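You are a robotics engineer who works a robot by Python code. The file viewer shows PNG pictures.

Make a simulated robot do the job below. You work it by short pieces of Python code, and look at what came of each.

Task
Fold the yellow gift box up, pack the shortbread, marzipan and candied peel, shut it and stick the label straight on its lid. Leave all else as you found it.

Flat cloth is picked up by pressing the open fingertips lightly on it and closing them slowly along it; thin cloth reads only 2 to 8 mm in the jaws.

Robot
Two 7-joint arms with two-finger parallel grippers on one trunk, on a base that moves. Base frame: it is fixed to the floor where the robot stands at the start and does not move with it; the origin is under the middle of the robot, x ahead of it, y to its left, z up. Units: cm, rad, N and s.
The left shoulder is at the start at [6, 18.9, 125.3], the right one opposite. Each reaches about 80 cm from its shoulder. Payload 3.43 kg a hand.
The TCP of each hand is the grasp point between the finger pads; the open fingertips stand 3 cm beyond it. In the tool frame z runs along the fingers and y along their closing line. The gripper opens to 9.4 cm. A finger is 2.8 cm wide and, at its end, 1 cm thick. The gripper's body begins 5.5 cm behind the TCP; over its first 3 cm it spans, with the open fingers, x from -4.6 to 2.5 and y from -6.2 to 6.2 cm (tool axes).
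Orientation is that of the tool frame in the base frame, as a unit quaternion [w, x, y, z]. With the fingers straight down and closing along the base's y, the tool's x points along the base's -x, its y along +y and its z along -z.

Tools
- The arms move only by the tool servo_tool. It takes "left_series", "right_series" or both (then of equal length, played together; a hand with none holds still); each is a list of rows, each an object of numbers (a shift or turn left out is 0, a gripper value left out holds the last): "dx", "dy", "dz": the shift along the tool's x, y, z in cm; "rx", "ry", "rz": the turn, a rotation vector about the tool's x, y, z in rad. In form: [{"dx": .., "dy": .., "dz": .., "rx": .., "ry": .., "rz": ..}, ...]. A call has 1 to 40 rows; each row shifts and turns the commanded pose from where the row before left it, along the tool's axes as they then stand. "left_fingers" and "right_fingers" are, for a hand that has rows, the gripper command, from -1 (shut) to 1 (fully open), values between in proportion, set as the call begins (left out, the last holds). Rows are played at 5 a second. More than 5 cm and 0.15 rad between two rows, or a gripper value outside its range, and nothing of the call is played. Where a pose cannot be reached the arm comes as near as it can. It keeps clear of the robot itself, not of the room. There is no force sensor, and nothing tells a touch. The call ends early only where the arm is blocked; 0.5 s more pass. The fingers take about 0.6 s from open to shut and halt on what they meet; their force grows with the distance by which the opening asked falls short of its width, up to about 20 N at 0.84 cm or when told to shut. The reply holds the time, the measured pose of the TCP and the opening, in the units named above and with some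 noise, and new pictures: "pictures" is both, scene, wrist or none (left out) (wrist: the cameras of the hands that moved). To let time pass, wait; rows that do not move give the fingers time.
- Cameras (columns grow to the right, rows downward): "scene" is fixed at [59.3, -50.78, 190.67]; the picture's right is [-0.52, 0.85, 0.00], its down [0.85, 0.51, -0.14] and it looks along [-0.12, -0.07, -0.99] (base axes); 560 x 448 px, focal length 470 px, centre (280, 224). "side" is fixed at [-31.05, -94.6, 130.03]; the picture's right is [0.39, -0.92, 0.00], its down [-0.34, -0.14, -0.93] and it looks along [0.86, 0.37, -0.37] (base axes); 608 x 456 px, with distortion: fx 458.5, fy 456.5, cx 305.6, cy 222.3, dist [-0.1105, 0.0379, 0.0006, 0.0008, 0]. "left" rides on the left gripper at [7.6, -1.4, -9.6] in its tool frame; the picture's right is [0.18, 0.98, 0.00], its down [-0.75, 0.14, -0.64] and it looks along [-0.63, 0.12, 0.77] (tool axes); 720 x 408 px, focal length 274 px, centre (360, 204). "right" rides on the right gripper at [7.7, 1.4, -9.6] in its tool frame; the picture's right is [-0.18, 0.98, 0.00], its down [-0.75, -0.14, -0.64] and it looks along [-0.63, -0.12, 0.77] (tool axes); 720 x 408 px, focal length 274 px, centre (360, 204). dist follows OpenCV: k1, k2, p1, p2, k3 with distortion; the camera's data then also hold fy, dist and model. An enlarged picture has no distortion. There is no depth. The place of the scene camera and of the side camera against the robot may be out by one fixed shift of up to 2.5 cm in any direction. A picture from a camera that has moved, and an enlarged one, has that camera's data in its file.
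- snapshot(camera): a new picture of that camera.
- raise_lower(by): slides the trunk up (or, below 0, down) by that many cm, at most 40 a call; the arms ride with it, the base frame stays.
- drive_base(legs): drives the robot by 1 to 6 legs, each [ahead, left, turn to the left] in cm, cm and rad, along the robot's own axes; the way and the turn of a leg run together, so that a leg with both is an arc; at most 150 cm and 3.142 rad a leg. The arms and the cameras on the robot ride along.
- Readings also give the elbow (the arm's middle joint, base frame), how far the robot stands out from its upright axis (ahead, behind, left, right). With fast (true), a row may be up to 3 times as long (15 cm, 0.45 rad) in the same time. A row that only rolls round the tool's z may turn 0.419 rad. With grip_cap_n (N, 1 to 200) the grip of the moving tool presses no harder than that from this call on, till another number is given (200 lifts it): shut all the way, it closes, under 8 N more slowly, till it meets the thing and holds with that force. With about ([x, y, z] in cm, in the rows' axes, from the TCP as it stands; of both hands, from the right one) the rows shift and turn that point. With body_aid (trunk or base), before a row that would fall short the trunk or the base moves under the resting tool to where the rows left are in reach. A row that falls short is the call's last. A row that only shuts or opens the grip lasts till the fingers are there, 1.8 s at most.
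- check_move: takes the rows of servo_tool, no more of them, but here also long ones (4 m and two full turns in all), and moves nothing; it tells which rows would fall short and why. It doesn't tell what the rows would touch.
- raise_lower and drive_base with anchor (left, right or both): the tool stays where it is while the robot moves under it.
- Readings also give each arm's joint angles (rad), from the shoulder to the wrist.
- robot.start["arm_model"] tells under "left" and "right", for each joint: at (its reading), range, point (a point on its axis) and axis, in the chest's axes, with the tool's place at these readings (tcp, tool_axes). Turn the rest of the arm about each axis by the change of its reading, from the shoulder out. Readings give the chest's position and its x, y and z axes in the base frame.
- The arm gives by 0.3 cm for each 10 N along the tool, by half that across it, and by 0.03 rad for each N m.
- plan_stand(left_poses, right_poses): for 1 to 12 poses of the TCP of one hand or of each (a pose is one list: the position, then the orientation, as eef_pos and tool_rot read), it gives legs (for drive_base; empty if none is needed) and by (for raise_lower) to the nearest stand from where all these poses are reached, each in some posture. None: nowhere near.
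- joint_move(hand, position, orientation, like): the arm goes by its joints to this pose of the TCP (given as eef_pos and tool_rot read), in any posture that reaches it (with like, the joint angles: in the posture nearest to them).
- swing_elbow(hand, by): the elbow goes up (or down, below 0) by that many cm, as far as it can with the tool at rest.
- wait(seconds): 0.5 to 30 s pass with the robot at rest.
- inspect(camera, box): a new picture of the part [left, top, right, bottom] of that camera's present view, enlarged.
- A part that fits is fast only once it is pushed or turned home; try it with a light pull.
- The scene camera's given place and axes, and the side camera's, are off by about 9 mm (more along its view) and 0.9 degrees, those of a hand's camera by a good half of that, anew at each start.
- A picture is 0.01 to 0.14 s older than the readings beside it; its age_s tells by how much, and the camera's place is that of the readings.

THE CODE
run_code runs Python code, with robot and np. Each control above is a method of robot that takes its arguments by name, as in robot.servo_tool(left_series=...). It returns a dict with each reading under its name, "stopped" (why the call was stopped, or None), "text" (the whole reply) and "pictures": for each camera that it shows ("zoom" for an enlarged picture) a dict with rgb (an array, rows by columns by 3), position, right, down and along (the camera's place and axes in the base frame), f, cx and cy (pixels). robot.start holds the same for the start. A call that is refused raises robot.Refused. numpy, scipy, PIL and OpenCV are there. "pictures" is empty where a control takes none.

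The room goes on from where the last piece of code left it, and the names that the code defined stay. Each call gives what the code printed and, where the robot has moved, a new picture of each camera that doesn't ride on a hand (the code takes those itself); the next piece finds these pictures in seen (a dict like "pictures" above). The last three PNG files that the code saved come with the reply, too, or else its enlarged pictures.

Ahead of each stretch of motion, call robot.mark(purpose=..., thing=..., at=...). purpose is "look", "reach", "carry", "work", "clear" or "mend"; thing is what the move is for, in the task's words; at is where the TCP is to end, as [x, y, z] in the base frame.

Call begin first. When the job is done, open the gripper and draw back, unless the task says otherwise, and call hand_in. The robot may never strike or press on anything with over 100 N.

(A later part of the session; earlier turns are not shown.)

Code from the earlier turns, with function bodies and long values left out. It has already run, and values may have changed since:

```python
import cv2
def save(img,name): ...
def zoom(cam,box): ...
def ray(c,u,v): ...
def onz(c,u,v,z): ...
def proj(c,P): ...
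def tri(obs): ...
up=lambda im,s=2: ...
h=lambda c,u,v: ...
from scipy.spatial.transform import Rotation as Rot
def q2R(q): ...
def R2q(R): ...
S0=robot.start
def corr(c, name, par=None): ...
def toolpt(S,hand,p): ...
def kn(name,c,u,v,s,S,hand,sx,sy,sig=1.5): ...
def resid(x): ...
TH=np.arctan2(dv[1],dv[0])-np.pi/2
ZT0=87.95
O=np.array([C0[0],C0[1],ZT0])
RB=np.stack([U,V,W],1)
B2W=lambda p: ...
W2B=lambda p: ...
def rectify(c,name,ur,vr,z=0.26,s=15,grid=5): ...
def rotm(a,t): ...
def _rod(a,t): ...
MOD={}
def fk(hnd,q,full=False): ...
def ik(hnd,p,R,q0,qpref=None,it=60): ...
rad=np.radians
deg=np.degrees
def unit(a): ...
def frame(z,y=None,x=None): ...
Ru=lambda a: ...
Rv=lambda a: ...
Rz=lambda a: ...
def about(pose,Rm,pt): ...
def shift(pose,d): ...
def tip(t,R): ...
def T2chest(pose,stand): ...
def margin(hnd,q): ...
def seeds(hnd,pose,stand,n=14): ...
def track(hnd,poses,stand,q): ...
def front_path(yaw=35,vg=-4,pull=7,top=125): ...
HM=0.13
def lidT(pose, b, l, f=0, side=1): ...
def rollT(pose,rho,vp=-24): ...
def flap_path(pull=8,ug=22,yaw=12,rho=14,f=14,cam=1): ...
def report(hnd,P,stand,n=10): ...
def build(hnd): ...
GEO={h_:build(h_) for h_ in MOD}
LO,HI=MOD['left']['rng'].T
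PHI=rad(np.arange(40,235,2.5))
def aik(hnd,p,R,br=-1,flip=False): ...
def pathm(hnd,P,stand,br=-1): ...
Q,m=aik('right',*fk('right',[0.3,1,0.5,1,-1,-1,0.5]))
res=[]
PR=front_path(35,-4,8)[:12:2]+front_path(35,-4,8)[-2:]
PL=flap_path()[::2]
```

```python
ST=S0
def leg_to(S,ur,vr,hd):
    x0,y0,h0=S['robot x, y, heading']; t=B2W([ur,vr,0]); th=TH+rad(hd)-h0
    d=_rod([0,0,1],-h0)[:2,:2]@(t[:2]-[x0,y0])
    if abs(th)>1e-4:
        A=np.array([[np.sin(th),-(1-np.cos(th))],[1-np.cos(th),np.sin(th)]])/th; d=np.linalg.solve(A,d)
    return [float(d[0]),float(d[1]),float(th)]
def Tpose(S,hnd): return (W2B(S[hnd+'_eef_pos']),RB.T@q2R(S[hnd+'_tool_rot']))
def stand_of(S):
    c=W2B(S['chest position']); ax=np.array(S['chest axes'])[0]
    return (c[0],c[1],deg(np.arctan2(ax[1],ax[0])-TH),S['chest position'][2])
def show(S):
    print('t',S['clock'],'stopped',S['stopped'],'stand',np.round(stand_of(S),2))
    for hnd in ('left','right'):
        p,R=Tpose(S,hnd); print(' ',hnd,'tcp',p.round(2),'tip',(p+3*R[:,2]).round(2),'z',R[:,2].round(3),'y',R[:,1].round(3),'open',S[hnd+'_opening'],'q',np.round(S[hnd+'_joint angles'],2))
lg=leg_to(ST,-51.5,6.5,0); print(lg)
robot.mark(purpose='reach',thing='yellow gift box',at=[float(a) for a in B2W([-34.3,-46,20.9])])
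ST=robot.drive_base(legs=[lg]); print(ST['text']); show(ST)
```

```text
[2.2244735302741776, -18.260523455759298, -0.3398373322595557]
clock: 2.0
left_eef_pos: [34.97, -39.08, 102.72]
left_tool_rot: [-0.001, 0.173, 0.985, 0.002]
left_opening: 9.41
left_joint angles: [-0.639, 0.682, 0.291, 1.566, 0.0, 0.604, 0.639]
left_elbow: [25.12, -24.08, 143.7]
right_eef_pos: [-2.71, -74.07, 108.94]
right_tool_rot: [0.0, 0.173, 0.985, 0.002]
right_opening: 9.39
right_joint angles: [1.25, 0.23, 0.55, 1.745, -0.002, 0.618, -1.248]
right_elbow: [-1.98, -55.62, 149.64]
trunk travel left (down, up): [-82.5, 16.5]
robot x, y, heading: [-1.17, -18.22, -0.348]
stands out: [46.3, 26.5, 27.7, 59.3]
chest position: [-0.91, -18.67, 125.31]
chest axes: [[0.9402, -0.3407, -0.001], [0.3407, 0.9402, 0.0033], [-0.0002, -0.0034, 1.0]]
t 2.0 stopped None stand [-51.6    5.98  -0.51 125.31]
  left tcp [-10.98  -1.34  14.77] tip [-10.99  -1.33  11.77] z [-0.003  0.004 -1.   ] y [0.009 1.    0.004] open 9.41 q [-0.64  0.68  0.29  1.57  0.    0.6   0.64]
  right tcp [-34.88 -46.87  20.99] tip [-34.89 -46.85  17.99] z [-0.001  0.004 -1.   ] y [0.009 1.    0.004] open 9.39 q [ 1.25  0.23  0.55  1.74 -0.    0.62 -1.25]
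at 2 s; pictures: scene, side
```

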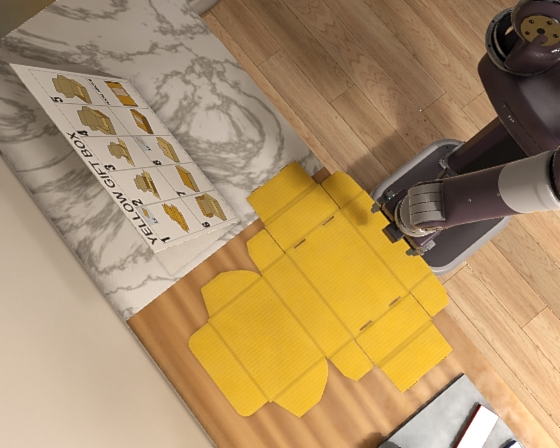

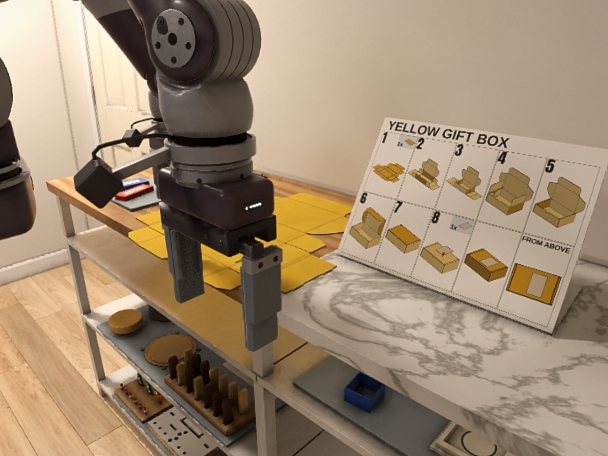

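```python
def snap(cam): return robot.snapshot(camera=cam)['pictures'][cam]
def panels(fa=0,ba=0,la=0,eFL=0,eFR=0,eBL=0,eBR=0,sL=(0,0,0),sR=(0,0,0),dL=0,dR=0,tk=0,zs=0.26):
    # outlines in the box frame; la is the lid's angle against the back wall
    def P(l): return np.array([[u,v,zs] for u,v in l],float)
    def rot(X,Rm,pt): pt=np.array(pt,float); return pt+(X-pt)@Rm.T
    out={}
    out['base']=P([(-7.6,-11.8),(7.6,-11.8),(7.6,11.8),(-7.6,11.8)])
    F=lambda X:rot(X,Rv(fa),[-7.6,0,HM]); Bk=lambda X:rot(X,Rv(-ba),[7.6,0,HM]); Ld=lambda X:Bk(rot(X,Rv(-la),[14.8,0,HM]))
    out['front']=F(P([(-7.6,-11.5),(-14.75,-11.5),(-14.75,-1),(-13.75,0),(-14.75,1),(-14.75,11.5),(-7.6,11.5)]))
    out['back']=Bk(P([(7.6,-11.5),(14.75,-11.5),(14.75,11.5),(7.6,11.5)]))
    out['lid']=Ld(P([(14.8,-10.65),(29.7,-10.65),(29.7,10.65),(14.8,10.65)]))
    out['tuck']=Ld(rot(P([(29.7,-10.25),(34.3,-10.25),(35.6,-9.6),(36.1,-8.2),(36.1,8.2),(35.6,9.6),(34.3,10.25),(29.7,10.25)]),Rv(-tk),[29.7,0,HM]))
    for s,n,eF,eB,sd,d in ((1,'L',eFL,eBL,sL,dL),(-1,'R',eFR,eBR,sR,dR)):
        ear=lambda g:P([(g*8.0,11.5*s),(g*8.0,18.3*s),(g*8.4,18.7*s),(g*12.85,18.7*s),(g*14.2,16.2*s),(g*14.55,11.5*s)])
        out['eF'+n]=F(rot(ear(-1),Ru(eF*s),[0,11.5*s,HM])); out['eB'+n]=Bk(rot(ear(1),Ru(eB*s),[0,11.5*s,HM]))
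        out['dust'+n]=Ld(rot(P([(15.05,10.65*s),(15.4,12*s),(16.7,14*s),(19.2,15.8*s),(21.4,16.9*s),(26.8,16.9*s),(29,10.65*s)]),Ru(d*s),[0,10.65*s,HM]))
        S1=lambda X:rot(X,Ru(sd[0]*s),[0,11.8*s,HM]); S2=lambda X:S1(rot(X,Ru(sd[1]*s),[0,18.95*s,HM])); S3=lambda X:S2(rot(X,Ru(sd[2]*s),[0,19.6*s,HM]))
        out['out'+n]=S1(P([(-7.75,11.8*s),(-7.75,18.95*s),(7.75,18.95*s),(7.75,11.8*s)]))
        out['in'+n]=S3(P([(-7.35,19.6*s),(-7.03,26.43*s),(7.03,26.43*s),(7.35,19.6*s)]))
        for g in (1,-1): out['slot%s%d'%(n,g)]=P([(g*2.47,10.95*s),(g*5.6,10.95*s),(g*5.6,11.37*s),(g*2.47,11.37*s)])
    return out
def place(out,du=0,dv=0,yaw=0,Tf=None):
    o={k:X@Rz(yaw).T+[du,dv,0] for k,X in out.items()}
    if Tf is not None: o={k:np.array([Tf((p,np.eye(3)))[0] for p in X]) for k,X in o.items()}
    return o
def overlay(c,name,out,s=2,col=(0,0,255),only=None):
    im=up(c['rgb'],s).copy(); cc=corr(c,name)
    for k,X in out.items():
        if only and not any(k.startswith(o) for o in only): continue
        Wp=B2W(X)
        if (((Wp-cc['position'])@cc['along'])<1).any(): continue
        px=proj(cc,Wp)*s-0.5
        cv2.polylines(im,[np.round(px*8).astype(np.int32)],True,col,1,cv2.LINE_AA,3)
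    return im
L1=snap('left');R1=snap('right')
save(overlay(L1,'left',panels()),'a.png'); save(overlay(R1,'right',panels()),'b.png')
```

```text
at 2 s; pictures: a.png, b.png
```

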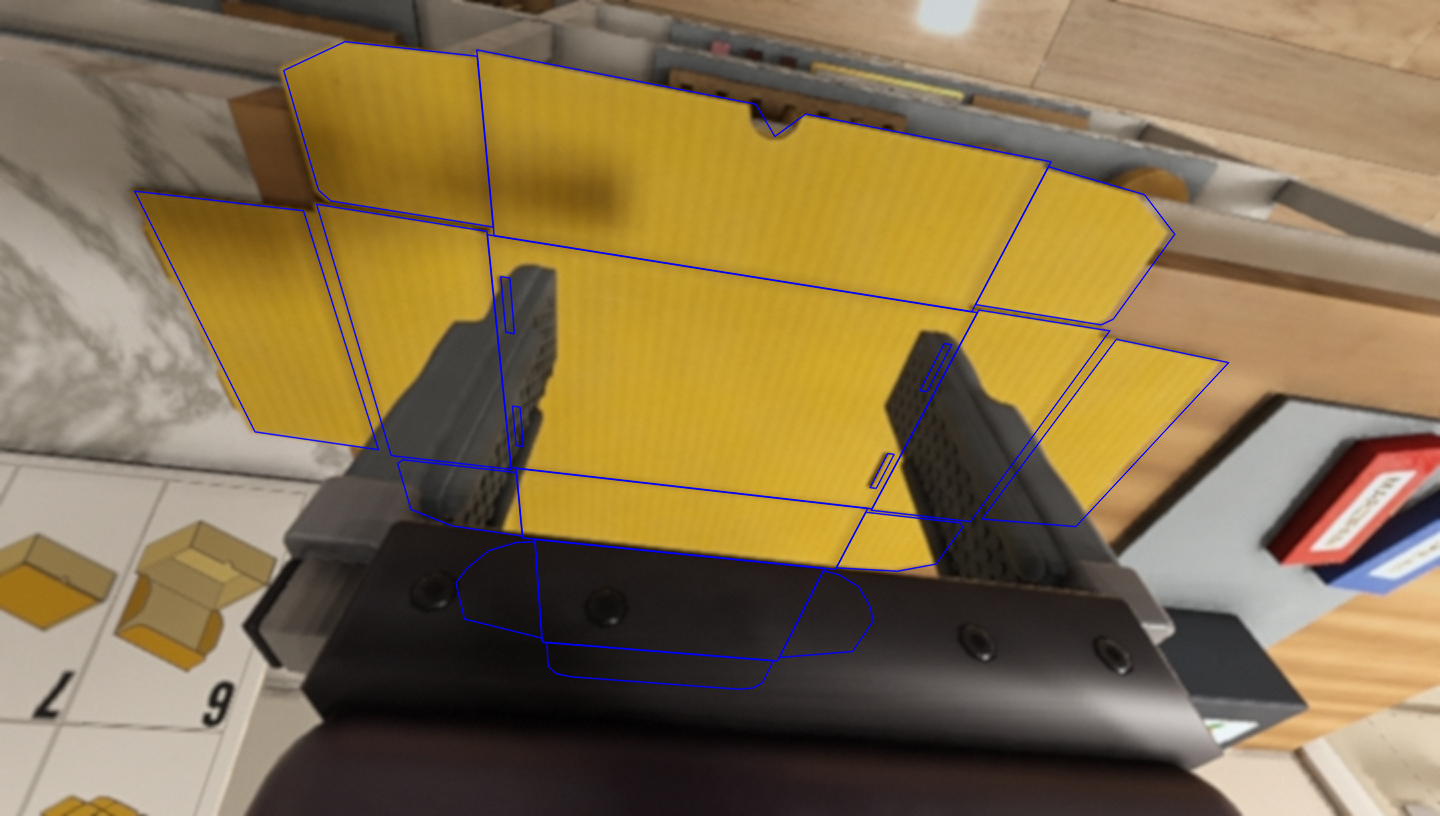

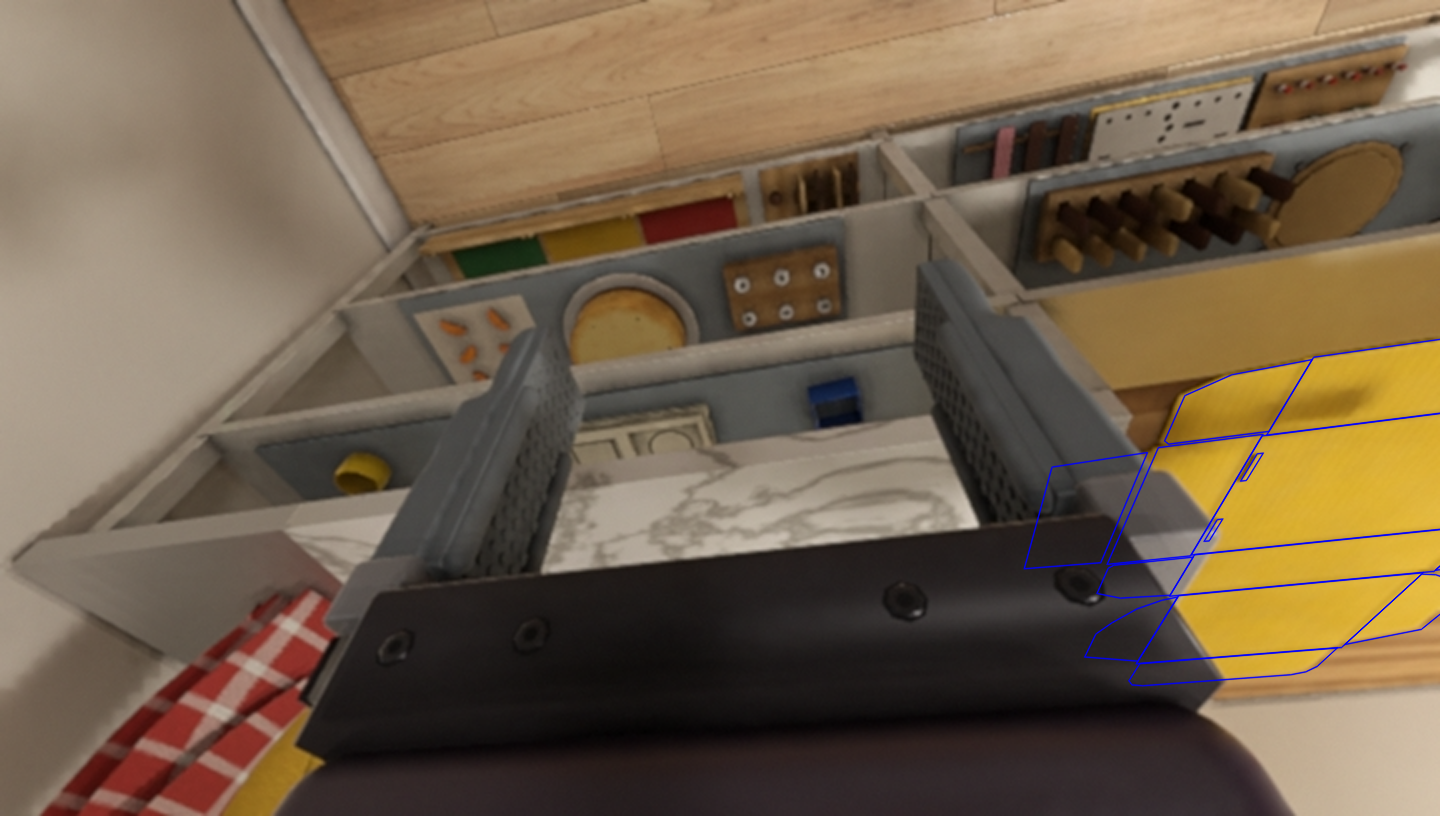

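```python
from scipy.spatial.transform import Slerp
from scipy.spatial import cKDTree
def boxpts(lo,hi,d=0.7):
    g=[np.linspace(a,b,max(2,int(np.ceil((b-a)/d))+1)) for a,b in zip(lo,hi)]
    X=np.stack(np.meshgrid(*g,indexing='ij'),-1).reshape(-1,3)
    on=(np.isclose(X,lo)|np.isclose(X,hi)).any(1); return X[on]
def sph(c,r,n=120):
    i=np.arange(n)+.5; ph=np.arccos(1-2*i/n); th=np.pi*(1+5**.5)*i
    return np.asarray(c)+r*np.stack([np.cos(th)*np.sin(ph),np.sin(th)*np.sin(ph),np.cos(ph)],1)
def handparts(hnd,op):
    o=op/2; s=-1 if hnd=='left' else 1
    f=np.vstack([boxpts([-1.4,o,0.4],[1.4,o+1,3],.4),boxpts([-1.4,o,-6.2],[1.4,o+1.55,0.4],.5)])
    th=np.linspace(0,2*np.pi,28,endpoint=False)
    return dict(fp=f,fm=f*[1,-1,1],body=boxpts([-2.5,-5.3,-10.5],[2.5,5.3,-5.5]),cube=boxpts([-5.3,-1.8,-10.5],[-2.5,1.8,-6.5]),
      flange=np.array([[4.1*np.cos(t),4.1*np.sin(t),z] for t in th for z in np.arange(-17,-10.4,0.9)]),wrist=sph([0,0,-20.5],5.2,200),
      cam=np.vstack([sph([8.7,1.6*s,-11],2.6),boxpts([3.5,-0.5+0.8*s,-14],[8,0.5+0.8*s,-11.5])]))
def handpts(hnd,pose,op): return {k:pose[0]+X@pose[1].T for k,X in handparts(hnd,op).items()}
def boxdist(X,lo,hi):
    d=np.maximum(np.asarray(lo)-X,X-np.asarray(hi)); out=np.linalg.norm(np.maximum(d,0),axis=1); return np.where(out>0,out,d.max(1)).min()
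ROOM={'table':([-11.25,-110,-3.6],[43,77,0]),'tray':([-5.6,31.3,0],[40.5,53.5,0.8]),'packs':([-5,37.5,0],[10,54,3.6]),'disp':([15,34.5,0],[27,46.5,9.5]),'card1':([10.8,-67,0],[30,-22.8,10]),'card2':([14,-67,10],[30,-22.8,30]),'wall':([43,-110,0],[50,110,200])}
def clear_room(hnd,pose,op,skip=()):
    best=(99,'','')
    for k,X in handpts(hnd,pose,op).items():
        for n,(lo,hi) in ROOM.items():
            if (k,n) in skip: continue
            d=boxdist(X,lo,hi)
            if d<best[0]: best=(round(float(d),2),k,n)
    return best
def chest2T(p,R,stand):
    ur,vr,hd,cz=stand; Rc=Rz(hd); return (Rc@p+np.array([ur,vr,cz-ZT0]),Rc@R)
def bestq(hnd,pose,br=-1,stand=None):
    Q,m=aik(hnd,*T2chest(pose,stand or stand_of(ST)),br); i=m.argmax(); return Q[i],m[i]
def jm_check(hnd,q1,op=9.4):
    q0=np.array(ST[hnd+'_joint angles'])
    for t in np.linspace(0,1,9):
        ps=chest2T(*fk(hnd,q0+t*(q1-q0)),stand_of(ST)); print('   ',ps[0].round(1),ps[1][:,2].round(2),clear_room(hnd,ps,op))
def jmove(hnd,pose,like):
    global ST
    ST=robot.joint_move(hand=hnd,position=[float(a) for a in B2W(pose[0])],orientation=[float(a) for a in R2q(RB@pose[1])],like=[float(a) for a in like])
    CMD[hnd]=pose; show(ST); return ST
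CMD={h_:Tpose(ST,h_) for h_ in ('left','right')}
def interp(a,b,t):
    w=Rot.from_matrix(a[1].T@b[1]).as_rotvec(); return (a[0]+(b[0]-a[0])*t,a[1]@Rot.from_rotvec(w*t).as_matrix())
def pdist(a,b): return np.linalg.norm(a[0]-b[0]),np.linalg.norm(Rot.from_matrix(a[1].T@b[1]).as_rotvec())
def torows(start,poses):
    rows=[];cur=start
    for ps in poses:
        d=cur[1].T@(ps[0]-cur[0]); w=Rot.from_matrix(cur[1].T@ps[1]).as_rotvec()
        rows.append(dict(zip(('dx','dy','dz','rx','ry','rz'),[float(a) for a in np.r_[d,w]]))); cur=ps
    return rows
def timed(keys,vmax=3.0,wmax=0.13,ease=True):
    # keys: list of dicts hand->pose, first is the start; returns dict hand->list of poses, one per row
    hs=list(keys[0]); vm=np.broadcast_to(vmax,len(keys)-1)
    seg=np.array([max(max(pdist(a[h_],b[h_])[0]/v_,pdist(a[h_],b[h_])[1]/wmax) for h_ in hs) for a,b,v_ in zip(keys[:-1],keys[1:],vm)])+1e-6
    cum=np.r_[0,np.cumsum(seg)]; T=cum[-1]
    n=max(1,int(np.ceil(T+(1.2 if ease else 0)))); w=np.ones(n)
    if ease and n>=3: w[0]=0.5;w[-1]=0.35
    s=np.cumsum(w)/w.sum()*T; out={h_:[] for h_ in hs}
    for x_ in s:
        i=min(len(seg)-1,np.searchsorted(cum,x_-1e-9)-1); i=max(i,0)
        for h_ in hs: out[h_].append(interp(keys[i][h_],keys[i+1][h_],min(1,(x_-cum[i])/seg[i])))
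    return out
def plan(left=None,right=None,vmax=3.0,wmax=0.13,ease=True):
    d={k:v for k,v in (('left',left),('right',right)) if v is not None}; n=len(next(iter(d.values())))
    keys=[{k:CMD[k] for k in d}]+[{k:d[k][i] for k in d} for i in range(n)]
    return timed(keys,vmax,wmax,ease)
def check(pl):
    n=len(next(iter(pl.values()))); idx=sorted(set(np.linspace(0,n-1,min(n,40)).round().astype(int)))
    r=robot.check_move(**{h_+'_series':torows(CMD[h_],[pl[h_][i] for i in idx]) for h_ in pl}); print('check:',r['text'][:900]); return r
def fing(op): return float(np.clip(op/4.7-1,-1,1))
def play(pl,lf=None,rf=None,quiet=False,**kw):
    global ST
    n=len(next(iter(pl.values()))); k=int(np.ceil(n/40)); cuts=np.linspace(0,n,k+1).round().astype(int)
    for a,b in zip(cuts[:-1],cuts[1:]):
        args={h_+'_series':torows(CMD[h_],pl[h_][a:b]) for h_ in pl}
        if lf is not None: args['left_fingers']=fing(lf)
        if rf is not None: args['right_fingers']=fing(rf)
        ST=robot.servo_tool(**args,**kw)
        for h_ in pl: CMD[h_]=pl[h_][b-1]
        if ST['stopped']:
            print('STOPPED',ST['stopped'],ST['text'][:700])
            for h_ in pl: CMD[h_]=Tpose(ST,h_)
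            break
    if not quiet:
        show(ST)
        for h_ in pl:
            m=Tpose(ST,h_); print('  err',h_,(m[0]-CMD[h_][0]).round(2),'rot',deg(Rot.from_matrix(m[1]@CMD[h_][1].T).as_rotvec()).round(1),'rows',n)
    return ST['stopped'] is None
def mark(purpose,thing,pose): robot.mark(purpose=purpose,thing=thing,at=[float(round(a,1)) for a in B2W(pose[0])])
PULL=8.0
GF=tip([22,12.0,HM],frame([np.sin(rad(12)),-np.cos(rad(12)),0],x=[1,0,0]))
Lg=shift(rollT(lidT(GF,0,0,14),14,-26.5),[-PULL,0,0]); Lw=shift(Lg,-8.5*Lg[1][:,2])
qL,m=bestq('left',Lw); print(Lw[0],qL.round(2),m); jm_check('left',qL)
RG=tip([-12.45,-4,HM],frame([np.cos(rad(35)),np.sin(rad(35)),0],x=[0,-1,0])); Rw=shift(RG,-5.5*RG[1][:,2])
qR,m=bestq('right',Rw); print(Rw[0],qR.round(2),m); jm_check('right',qR)
```

```text
[11.60901556 20.63465853 15.03964451] [ 0.26  1.25  0.43  0.5  -1.98 -1.31 -0.67] 0.4618845210770517
    [-11.   -1.1  15. ] [-0. -0. -1.] (12.03, 'fp', 'table')
    [-0.4  0.3 14.7] [ 0.29 -0.07 -0.95] (11.38, 'fm', 'table')
    [ 8.5  2.  15.9] [ 0.53 -0.17 -0.83] (11.78, 'fm', 'table')
    [15.1  3.8 17.7] [ 0.67 -0.3  -0.68] (12.66, 'fm', 'table')
    [19.1  5.9 19.3] [ 0.72 -0.44 -0.53] (13.45, 'fm', 'table')
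    [20.4  8.4 20. ] [ 0.69 -0.59 -0.42] (13.63, 'fm', 'table')
    [19.4 11.5 19.5] [ 0.57 -0.72 -0.38] (11.34, 'cam', 'disp')
    [16.3 15.6 17.7] [ 0.41 -0.82 -0.4 ] (9.46, 'cam', 'disp')
    [11.6 20.8 15.1] [ 0.21 -0.86 -0.46] (6.67, 'body', 'disp')
[-19.41279238  -8.87539971   0.13      ] [ 0.66  1.31  1.29  0.98 -1.31 -1.69 -1.99] 0.3154907778025118
    [-34.9 -46.7  21.3] [-0. -0. -1.] (28.76, 'fp', 'table')
    [-31.9 -50.1  15.4] [ 0.01 -0.17 -0.99] (22.01, 'fm', 'table')
    [-27.2 -51.2   9.8] [ 0.13 -0.29 -0.95] (14.0, 'fm', 'table')
    [-21.7 -49.2   4.6] [ 0.32 -0.31 -0.9 ] (6.03, 'fm', 'table')
    [-16.6 -43.8   0.2] [ 0.53 -0.22 -0.82] (0.28, 'fm', 'table')
    [-13.2 -35.7  -2.8] [ 0.72 -0.03 -0.7 ] (-1.66, 'fm', 'table')
    [-12.5 -26.   -3.9] [ 0.83  0.21 -0.52] (-1.54, 'fm', 'table')
    [-14.7 -16.5  -2.8] [ 0.86  0.43 -0.28] (0.8, 'fm', 'table')
    [-19.4  -8.7   0.2] [ 0.82  0.57 -0.  ] (4.97, 'fp', 'table')
at 2 s; pictures: none, as the robot has not moved
```

```python
def jpath(hnd,qs,n=16):
    from scipy.interpolate import CubicSpline
    qs=np.array(qs); t=np.linspace(0,1,n+1)
    Q=CubicSpline(np.linspace(0,1,len(qs)),qs,bc_type='natural')(t) if len(qs)>2 else qs[0]+t[:,None]*(qs[1]-qs[0])
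    return [chest2T(*fk(hnd,q),stand_of(ST)) for q in Q],t
def fixends(P,t,a,b):
    d0=a[0]-P[0][0]; d1=b[0]-P[-1][0]
    w0=Rot.from_matrix(a[1]@P[0][1].T).as_rotvec(); w1=Rot.from_matrix(b[1]@P[-1][1].T).as_rotvec()
    return [(p+d0*(1-s)+d1*s,Rot.from_rotvec(w0*(1-s)+w1*s).as_matrix()@R) for (p,R),s in zip(P,t)][1:]
q0=np.array(ST['right_joint angles']); mid=(q0+qR)/2+np.array([0,-0.22,0.10,0.22,0.1,0,0])
PRa=fixends(*jpath('right',[q0,mid,qR]),CMD['right'],Rw)
for ps in PRa[1::2]: print(ps[0].round(1),ps[1][:,2].round(2),clear_room('right',ps,9.4))
q0=np.array(ST['left_joint angles']); mid=(q0+qL)/2+np.array([0.08,-0.12,0.1,0.14,0.25,0.1,0])
PLa=fixends(*jpath('left',[q0,mid,qL]),CMD['left'],Lw)
for ps in PLa[1::2]: print(ps[0].round(1),ps[1][:,2].round(2),clear_room('left',ps,9.4))
def front_pose(a,pull): return shift(about(RG,Rv(a),[-7.6,0,HM]),[-pull,0,0])
pl=plan(left=PLa,right=PRa,vmax=4.5,wmax=0.14); print(len(pl['left'])); r=check(pl)
pl2=plan(right=PRa+[RG]+[front_pose(a,PULL*min(1,a/90)) for a in range(10,131,10)],vmax=4.5,wmax=0.14); r=check(pl2); print(r.keys())
```

```text
[-32.8 -47.3  15.5] [ 0.01 -0.13 -0.99] (22.82, 'fm', 'table')
[-29.5 -46.4  10.6] [ 0.1  -0.22 -0.97] (16.45, 'fm', 'table')
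[-25.3 -43.9   6.3] [ 0.26 -0.25 -0.93] (9.93, 'fm', 'table')
[-20.7 -39.5   2.7] [ 0.46 -0.2  -0.86] (4.16, 'fm', 'table')
[-16.6 -33.2  -0.1] [ 0.67 -0.05 -0.74] (0.76, 'fm', 'table')
[-14.5 -25.2  -1.7] [ 0.81  0.17 -0.56] (0.52, 'fm', 'table')
[-15.3 -16.5  -1.6] [ 0.86  0.41 -0.3 ] (1.93, 'fm', 'table')
[-19.4  -8.9   0.1] [0.82 0.57 0.  ] (5.0, 'fp', 'table')
[-2.7  2.4 13.8] [ 0.21 -0.04 -0.98] (10.48, 'fp', 'table')
[ 4.8  6.7 13.6] [ 0.41 -0.09 -0.91] (10.01, 'fm', 'table')
[11.2 10.8 14.5] [ 0.58 -0.15 -0.8 ] (10.08, 'fm', 'table')
[16.3 13.9 16.1] [ 0.72 -0.26 -0.65] (10.81, 'fm', 'table')
[19.5 15.6 17.9] [ 0.76 -0.42 -0.49] (9.27, 'cam', 'disp')
[19.7 16.3 18.9] [ 0.69 -0.62 -0.38] (7.74, 'cam', 'disp')
[16.9 17.5 17.9] [ 0.49 -0.79 -0.37] (8.12, 'cam', 'disp')
[11.6 20.6 15. ] [ 0.21 -0.86 -0.46] (6.72, 'body', 'disp')
25
check: every row is in reach
check: every row is in reach
dict_keys(['stopped', 'text', 'every row is in reach', 'pictures'])
at 2 s; pictures: scene, side
```

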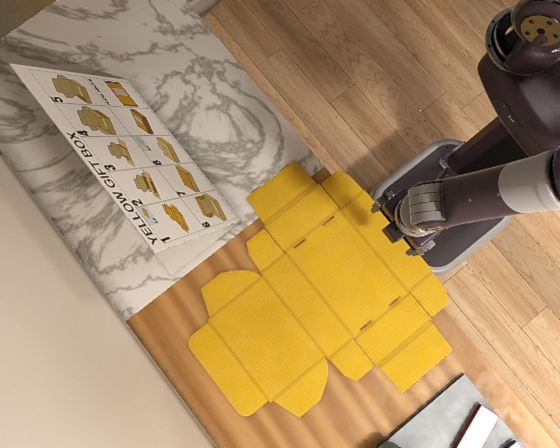

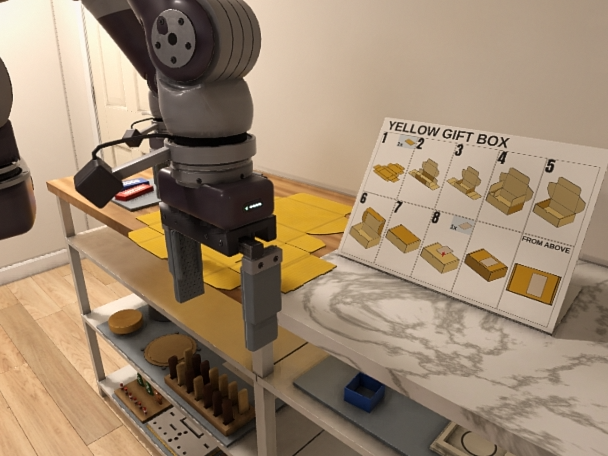

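```python
def bez(ctrl,t):
    c=[np.asarray(a,float) for a in ctrl]
    while len(c)>1: c=[a*(1-t)+b*t for a,b in zip(c[:-1],c[1:])]
    return c[0]
tt=np.linspace(0,1,17)[1:]
PRb=[(bez([CMD['right'][0],[-28,-44,7],[-22,-24,0],Rw[0]],t),ps[1]) for t,ps in zip(tt,PRa)]
PLb=[(bez([CMD['left'][0],[2,5,16],[13,15,18],Lw[0]],t),ps[1]) for t,ps in zip(tt,PLa)]
ROOM['blankfront']=([-14.8,-18.8,0],[-11,18.8,0.3])
print([clear_room('right',ps,8)[0] for ps in PRb]); print([clear_room('left',ps,8)[0] for ps in PLb])
del ROOM['blankfront']
pl=plan(left=PLb,right=PRb,vmax=4.5,wmax=0.14); r=check(pl)
r2=check(plan(right=PRb+[RG]+[front_pose(a,PULL*min(1,a/90)) for a in range(10,131,10)],vmax=4.5,wmax=0.14))
if r['text'].startswith('every') and r2['text'].startswith('every'):
    mark('reach','yellow gift box: front wall',RG)
    play(pl,lf=5.0,rf=3.5)
    R2=snap('right');L2=snap('left')
    save(overlay(R2,'right',panels()),'a.png'); save(overlay(L2,'left',panels()),'b.png')
```

```text
[25.72, 22.9, 20.2, 17.66, 15.31, 13.19, 11.35, 9.81, 8.61, 7.74, 5.34, 3.82, 3.29, 3.36, 3.64, 4.06]
[11.65, 11.98, 12.14, 12.15, 12.08, 11.95, 11.76, 11.52, 11.26, 10.99, 10.74, 9.43, 7.01, 6.25, 6.8, 6.72]
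check: every row is in reach
check: every row is in reach
t 9.3 stopped None stand [-51.53   6.37  -0.49 124.99]
  left tcp [11.63 21.   14.87] tip [12.26 18.4  13.49] z [ 0.209 -0.864 -0.459] y [ 0.001 -0.469  0.883] open 4.95 q [ 0.26  1.21  0.6   0.32 -1.99 -1.34 -0.61]
  right tcp [-19.48  -8.66   0.18] tip [-17.02  -6.93   0.16] z [ 0.818  0.576 -0.006] y [-0.006 -0.001 -1.   ] open 3.5 q [ 0.68  1.24  1.41  0.89 -1.32 -1.67 -1.95]
  err left [ 0.03  0.36 -0.17] rot [-0.   0.   0.1] rows 25
  err right [-0.06  0.21  0.05] rot [-0.1  0.4  0.2] rows 25
at 9 s; pictures: scene, side, a.png, b.png
```

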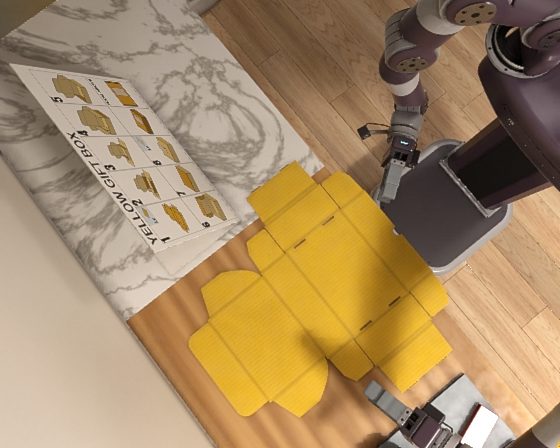

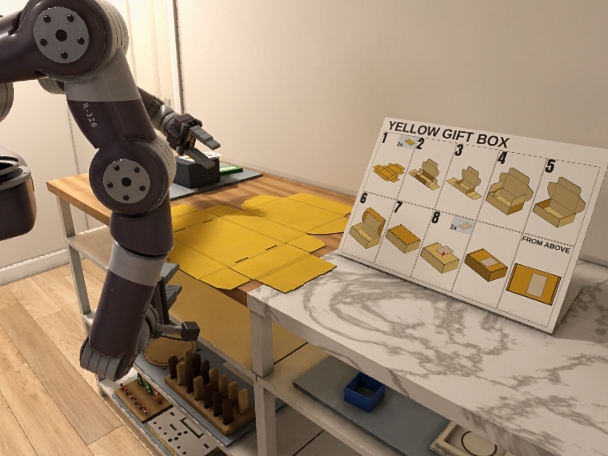

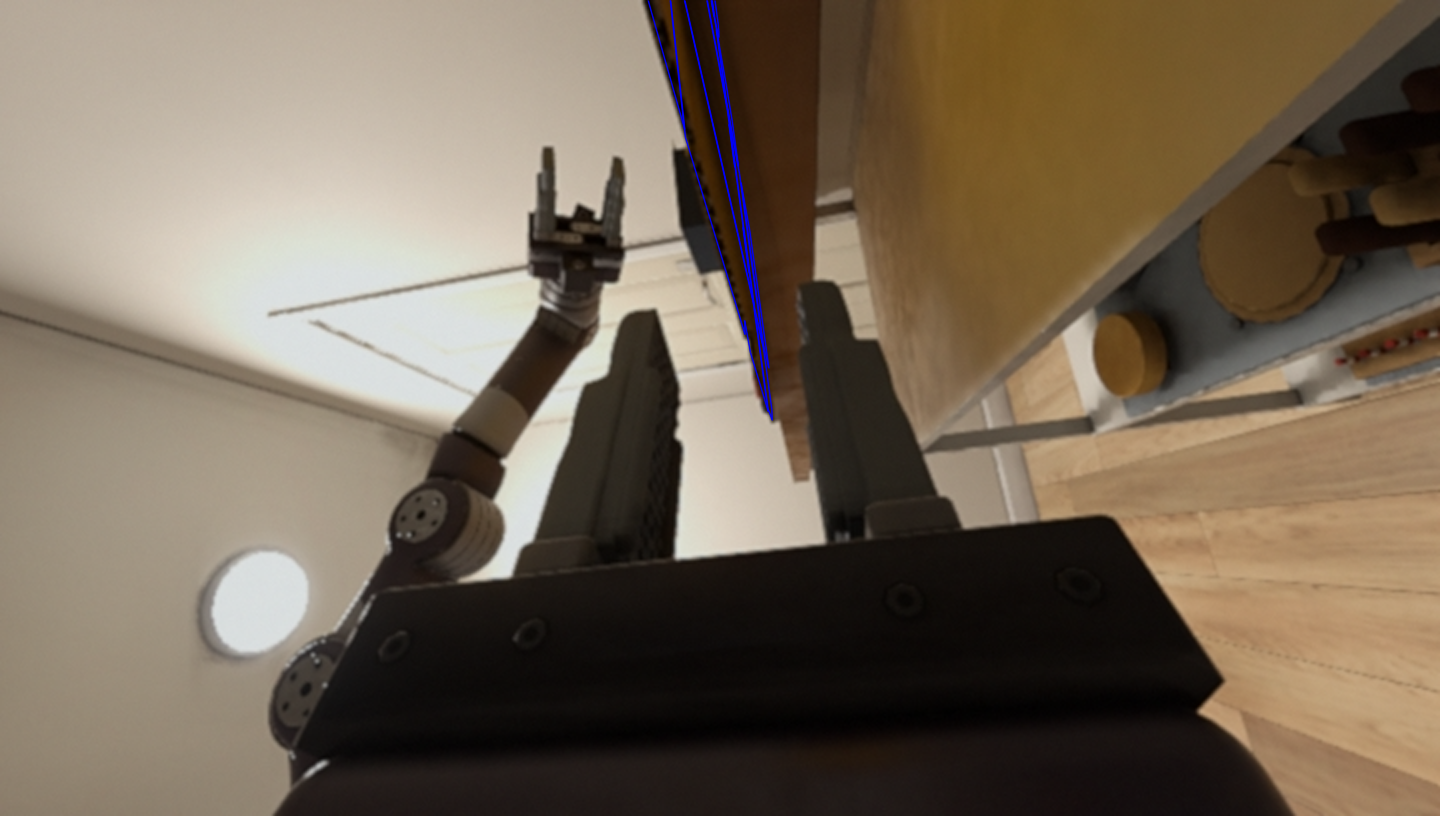

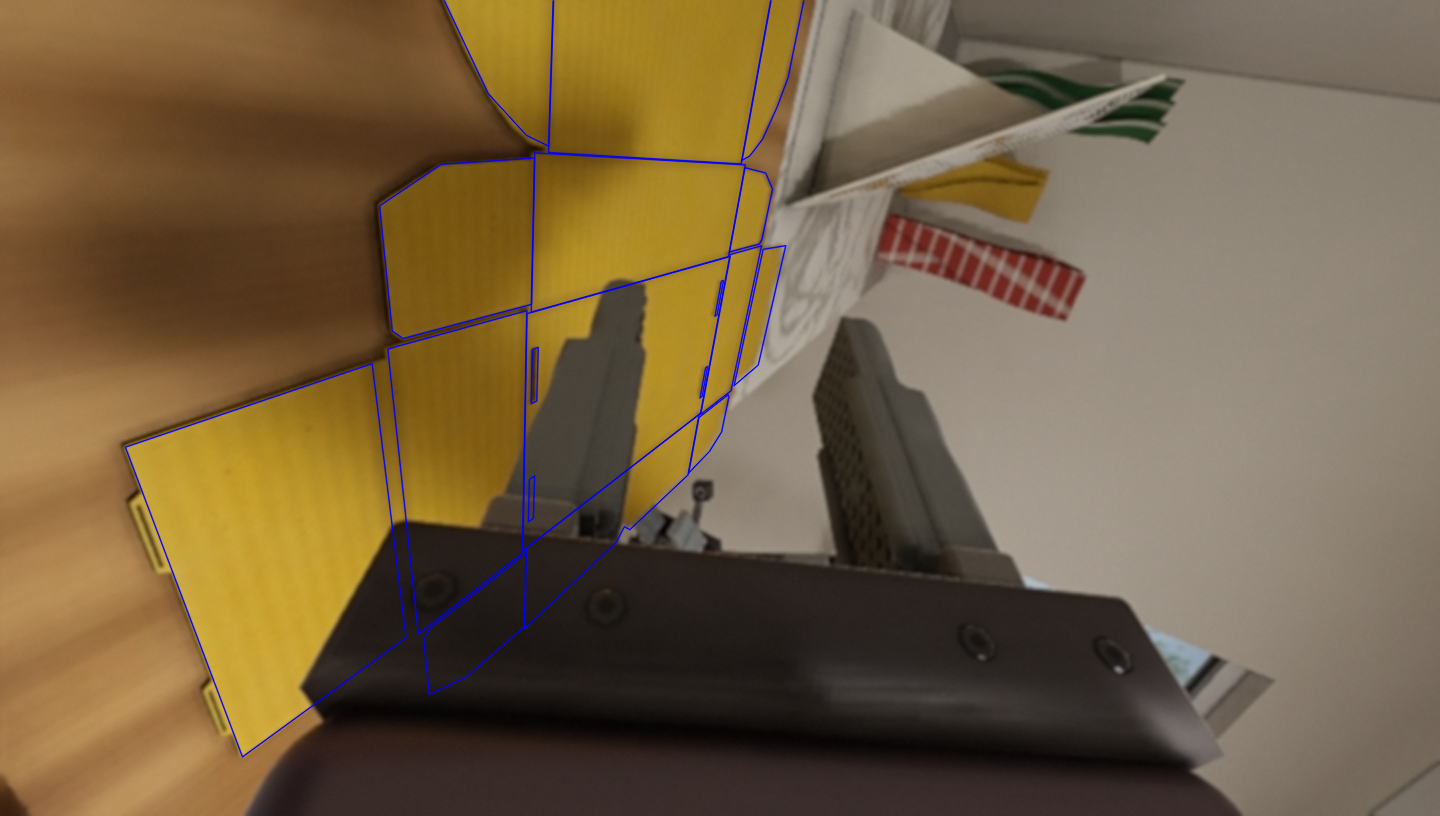

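```python
def sync(*hs):
    for h_ in hs or ('left','right'): CMD[h_]=Tpose(ST,h_)
z=zoom('right',[290,0,440,130]); im=up(z['rgb'],2).copy(); cc=corr(z,'right')
for zz,col in ((0.26,(0,255,0)),(0,(0,255,255))):
    for v in np.arange(-11,11.1,1.0):
        px=proj(cc,B2W([-14.75,v,zz]))[0]*2; cv2.circle(im,tuple(int(round(a)) for a in px),1,col,-1)
for v in np.arange(-11,30,1.0):
    px=proj(cc,B2W([-11.25,v,0]))[0]*2; cv2.circle(im,tuple(int(round(a)) for a in px),1,(255,0,255),-1)
save(im,'a.png')
```

```text
at 9 s; pictures: a.png
```

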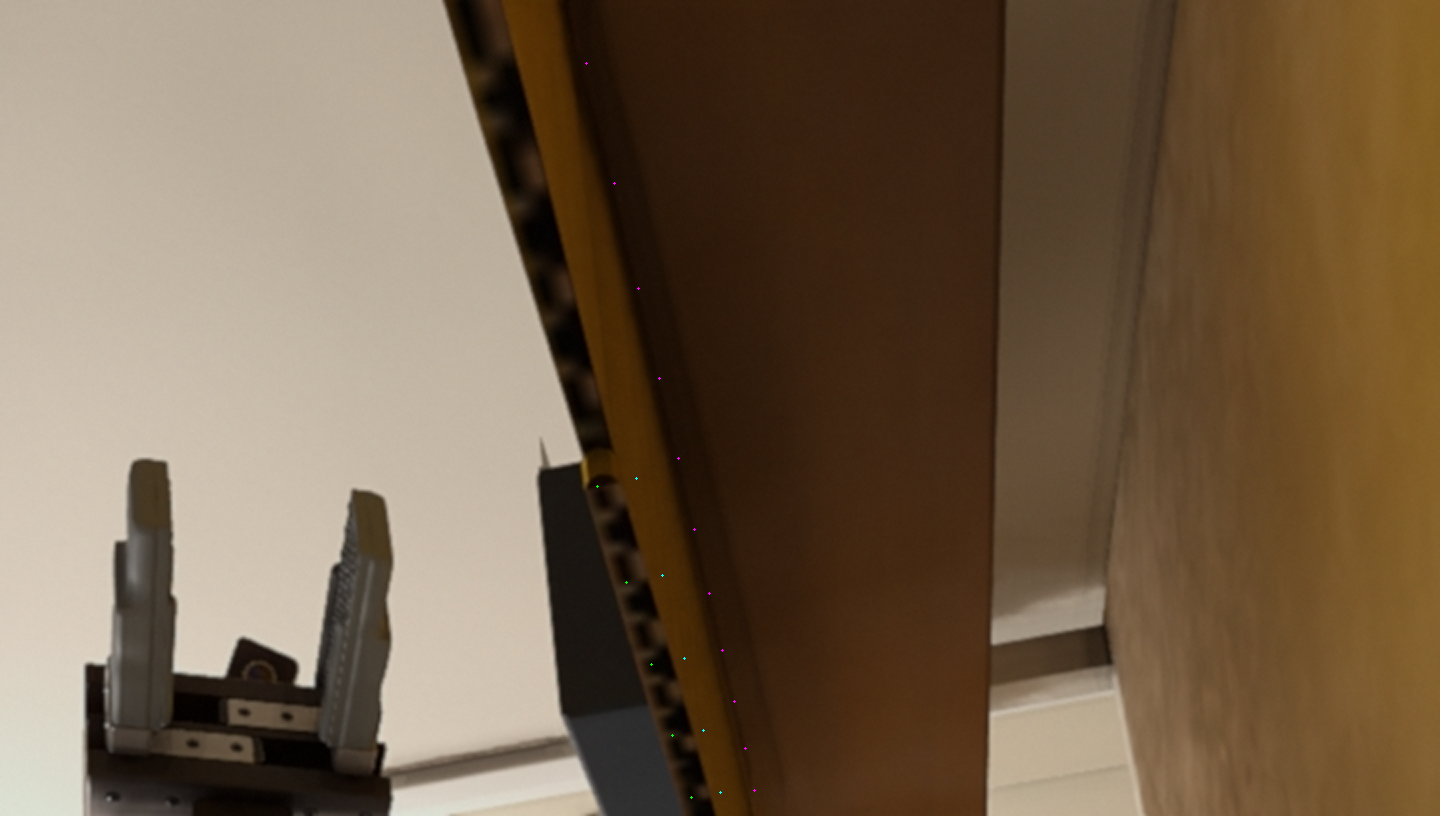

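```python
ZT0=88.04; O[2]=ZT0; HM=0.11
panels.__defaults__=panels.__defaults__[:-1]+(0.22,)
sync()
RG=tip([-12.45,-4,HM+0.03],frame([np.cos(rad(35)),np.sin(rad(35)),0],x=[0,-1,0]))
mark('reach','yellow gift box: front wall',RG)
play(plan(right=[RG],vmax=2.0))
def grip(hnd,op,n=1,**kw):
    global ST
    ST=robot.servo_tool(**{hnd+'_series':[{'dx':0.0}]*n,hnd+'_fingers':fing(op)},**kw); show(ST)
    m=Tpose(ST,hnd); print('  err',hnd,(m[0]-CMD[hnd][0]).round(2),'rot',deg(Rot.from_matrix(m[1]@CMD[hnd][1].T).as_rotvec()).round(1))
grip('right',0)
R2=snap('right');L2=snap('left')
save(overlay(R2,'right',panels(),only=['front','eF']),'a.png')
save(overlay(zoom('scene',[170,140,480,430]),'scene',panels()),'b.png')
```

```text
t 10.4 stopped None stand [-51.52   6.41  -0.5  124.99]
  left tcp [11.63 21.03 14.78] tip [12.26 18.44 13.4 ] z [ 0.209 -0.864 -0.459] y [ 0.001 -0.469  0.883] open 4.95 q [ 0.26  1.2   0.6   0.32 -1.99 -1.34 -0.61]
  right tcp [-15.    -5.74   0.02] tip [-12.55  -4.01   0.03] z [0.818 0.575 0.005] y [ 0.006 -0.    -1.   ] open 3.5 q [ 0.33  1.25  1.32  0.92 -0.98 -1.77 -1.86]
  err right [-0.1  -0.02 -0.12] rot [-0.  -0.3  0.1] rows 4
t 11.0 stopped None stand [-51.52   6.41  -0.49 124.99]
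  left tcp [11.63 21.03 14.78] tip [12.26 18.44 13.4 ] z [ 0.209 -0.864 -0.459] y [ 0.001 -0.469  0.883] open 4.95 q [ 0.26  1.21  0.6   0.32 -1.99 -1.34 -0.61]
  right tcp [-14.87  -5.73   0.06] tip [-12.41  -4.01   0.07] z [0.818 0.575 0.005] y [ 0.006 -0.    -1.   ] open 0.66 q [ 0.33  1.25  1.32  0.92 -0.98 -1.77 -1.86]
  err right [ 0.04 -0.01 -0.08] rot [-0.  -0.3  0.1]
at 11 s; pictures: scene, side, a.png, b.png
```

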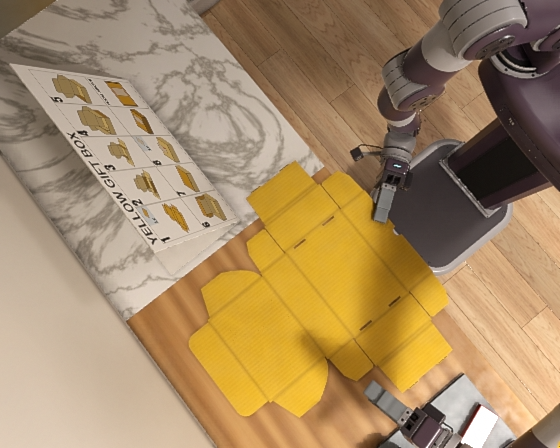

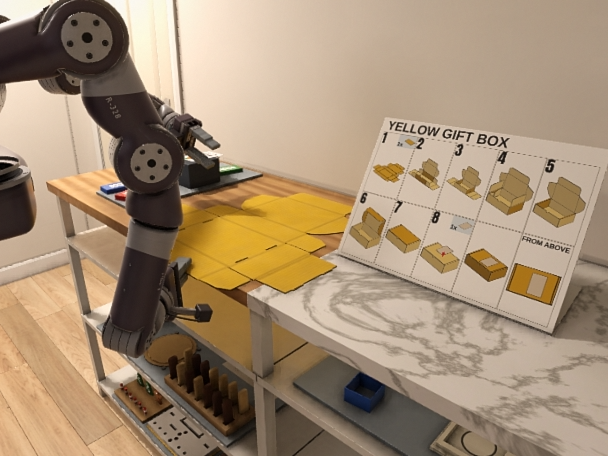

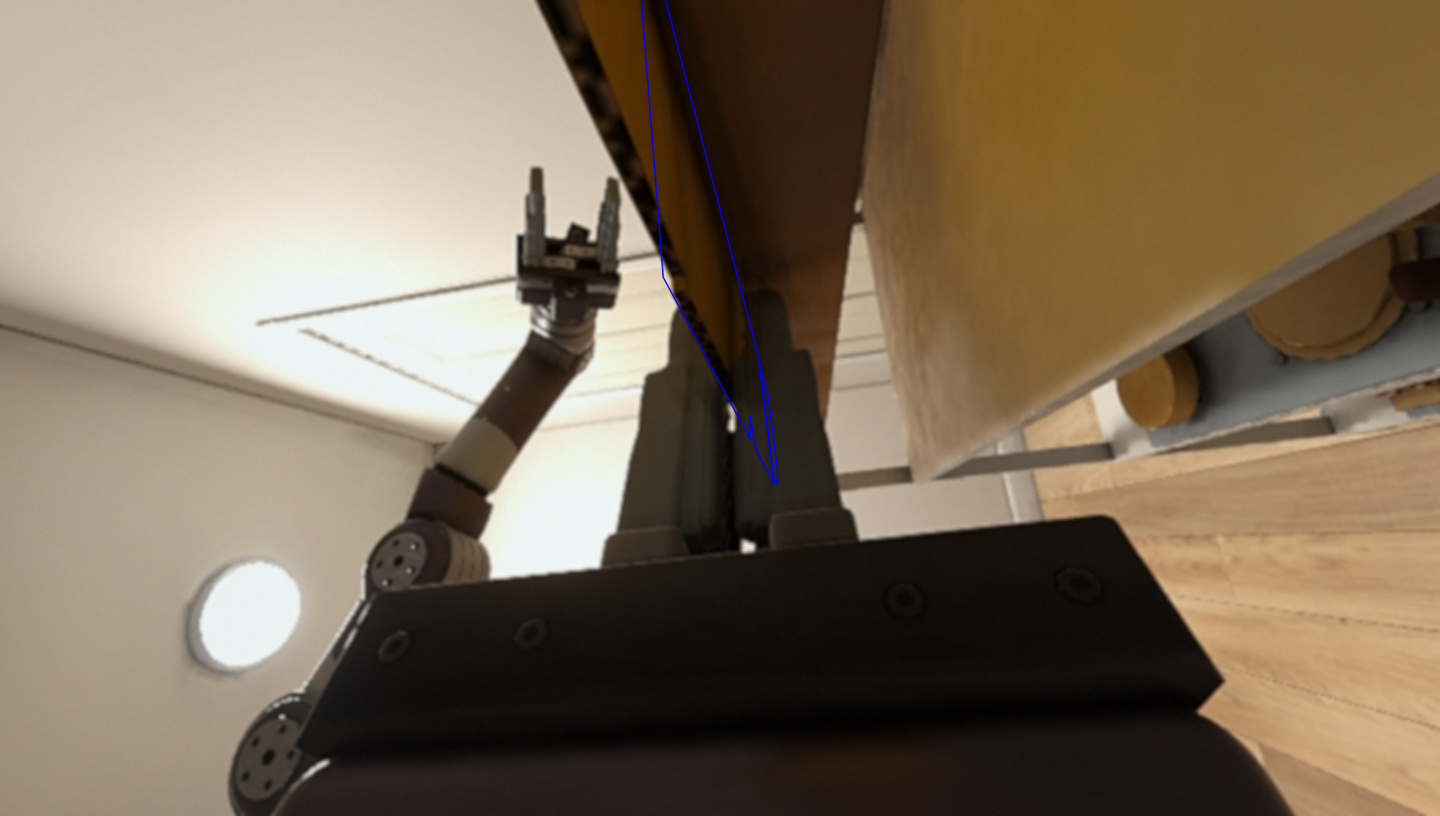

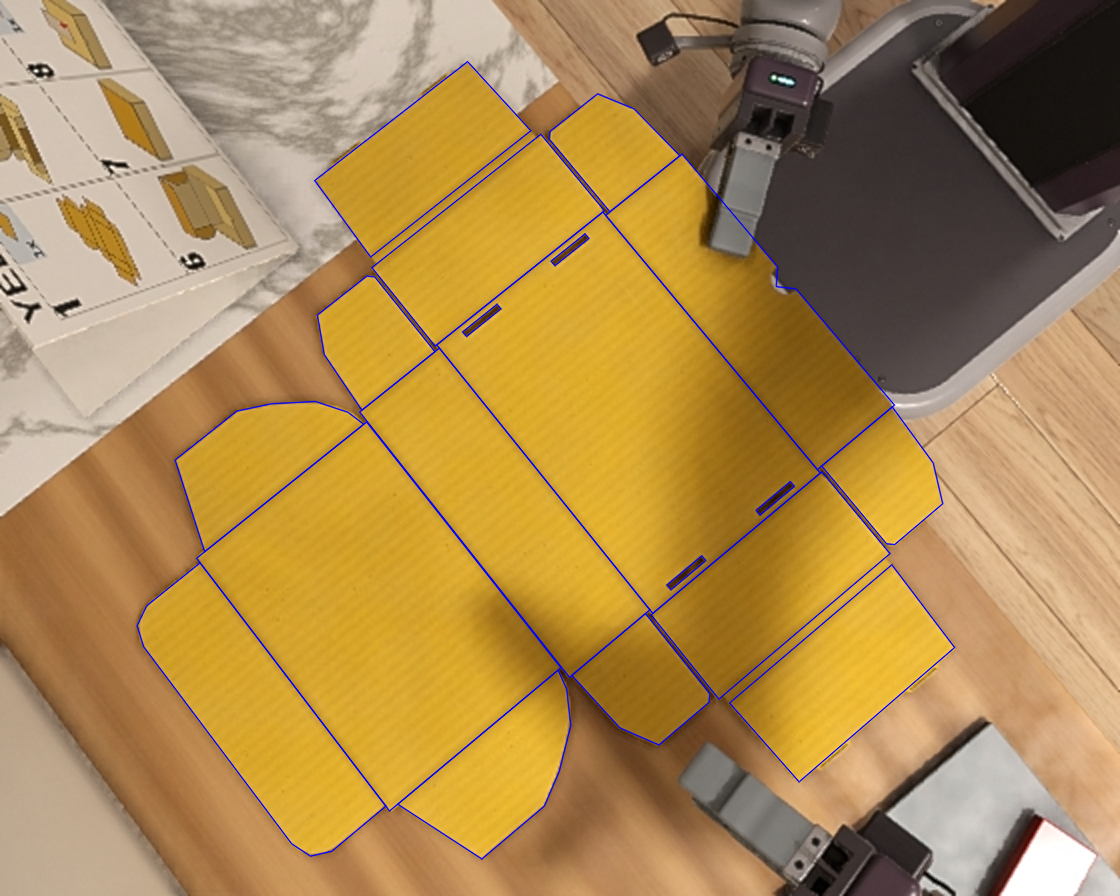

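```python
r=robot.snapshot(camera='right'); print(r['text']); print(r.keys())
z=zoom('right',[300,110,440,290]); save(up(z['rgb']),'a.png')
```

```text
taken
dict_keys(['stopped', 'text', 'taken', 'pictures'])
at 11 s; pictures: a.png
```

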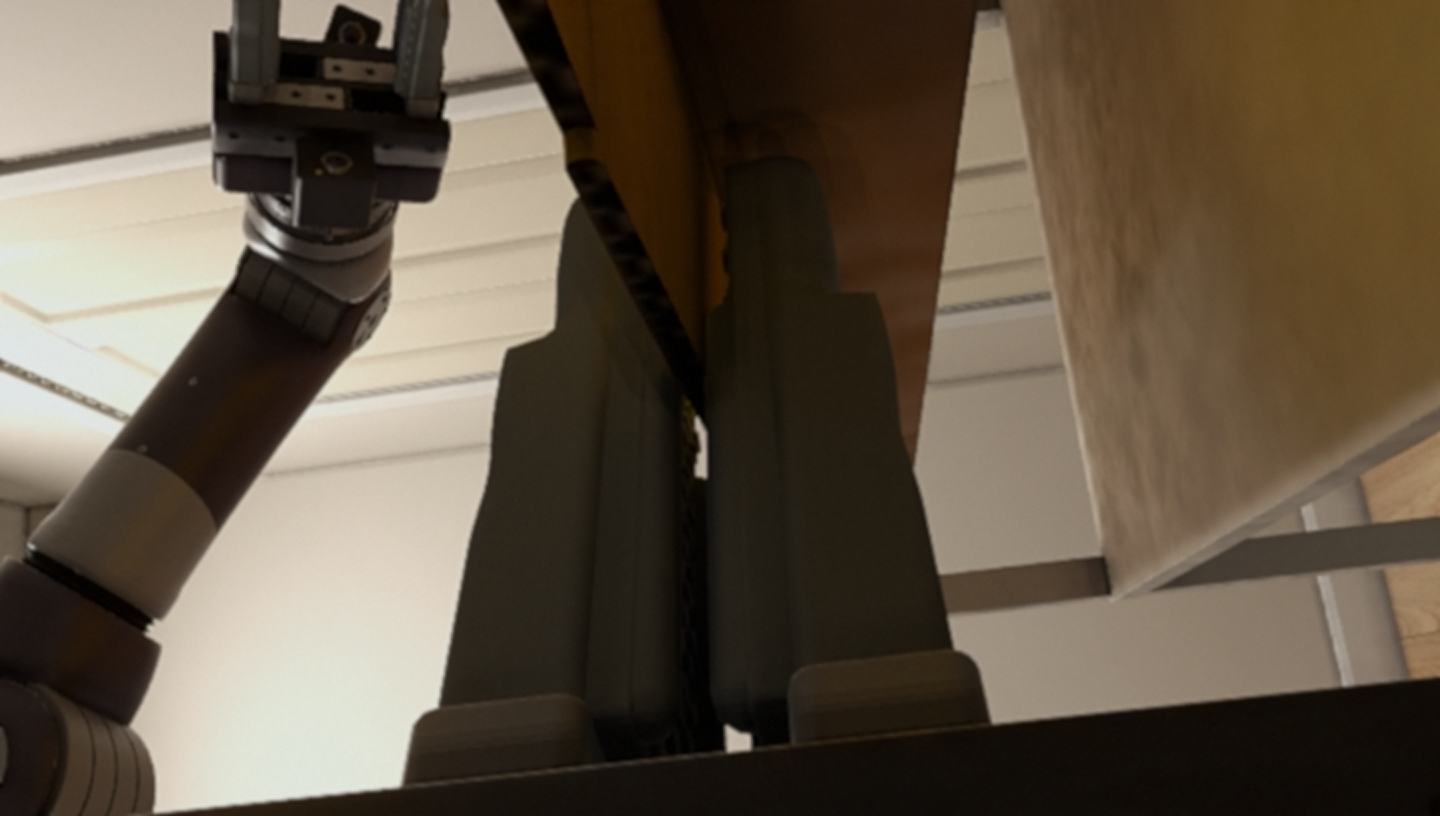

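```python
RG=CMD['right']
def fp(a): 
    s=min(1,a/80); return shift(about(RG,Rv(a),[-7.6,0,HM]),[-PULL*(3*s*s-2*s**3),0,0.05*min(1,a/30)])
P=[fp(a) for a in range(5,91,5)]
pl=plan(right=P,vmax=2.5,wmax=0.11)
r=check(pl)
if r['text'].startswith('every'):
    mark('work','yellow gift box: fold front wall up',P[-1])
    play(pl)
    M=place(panels(fa=90),-PULL)
    save(overlay(zoom('scene',[200,120,510,410]),'scene',M),'a.png')
    save(overlay(snap('left'),'left',M),'b.png')
    save(overlay(zoom('side',[70,140,340,340]),'side',M),'c.png')
```

```text
check: every row is in reach
t 14.7 stopped None stand [-51.56   6.37  -0.49 125.54]
  left tcp [11.63 21.04 14.78] tip [12.25 18.44 13.41] z [ 0.207 -0.865 -0.457] y [ 0.002 -0.467  0.884] open 4.95 q [ 0.26  1.23  0.59  0.31 -1.99 -1.34 -0.62]
  right tcp [-15.53  -5.98   7.48] tip [-15.49  -4.27   5.02] z [ 0.014  0.571 -0.821] y [-1.     0.005 -0.013] open 0.69 q [ 0.16  0.75  0.47  1.93 -1.7  -0.61 -0.04]
  err right [ 0.04 -0.26  0.01] rot [-0.2 -0.8 -0.3] rows 16
at 15 s; pictures: scene, side, a.png, b.png, c.png
```

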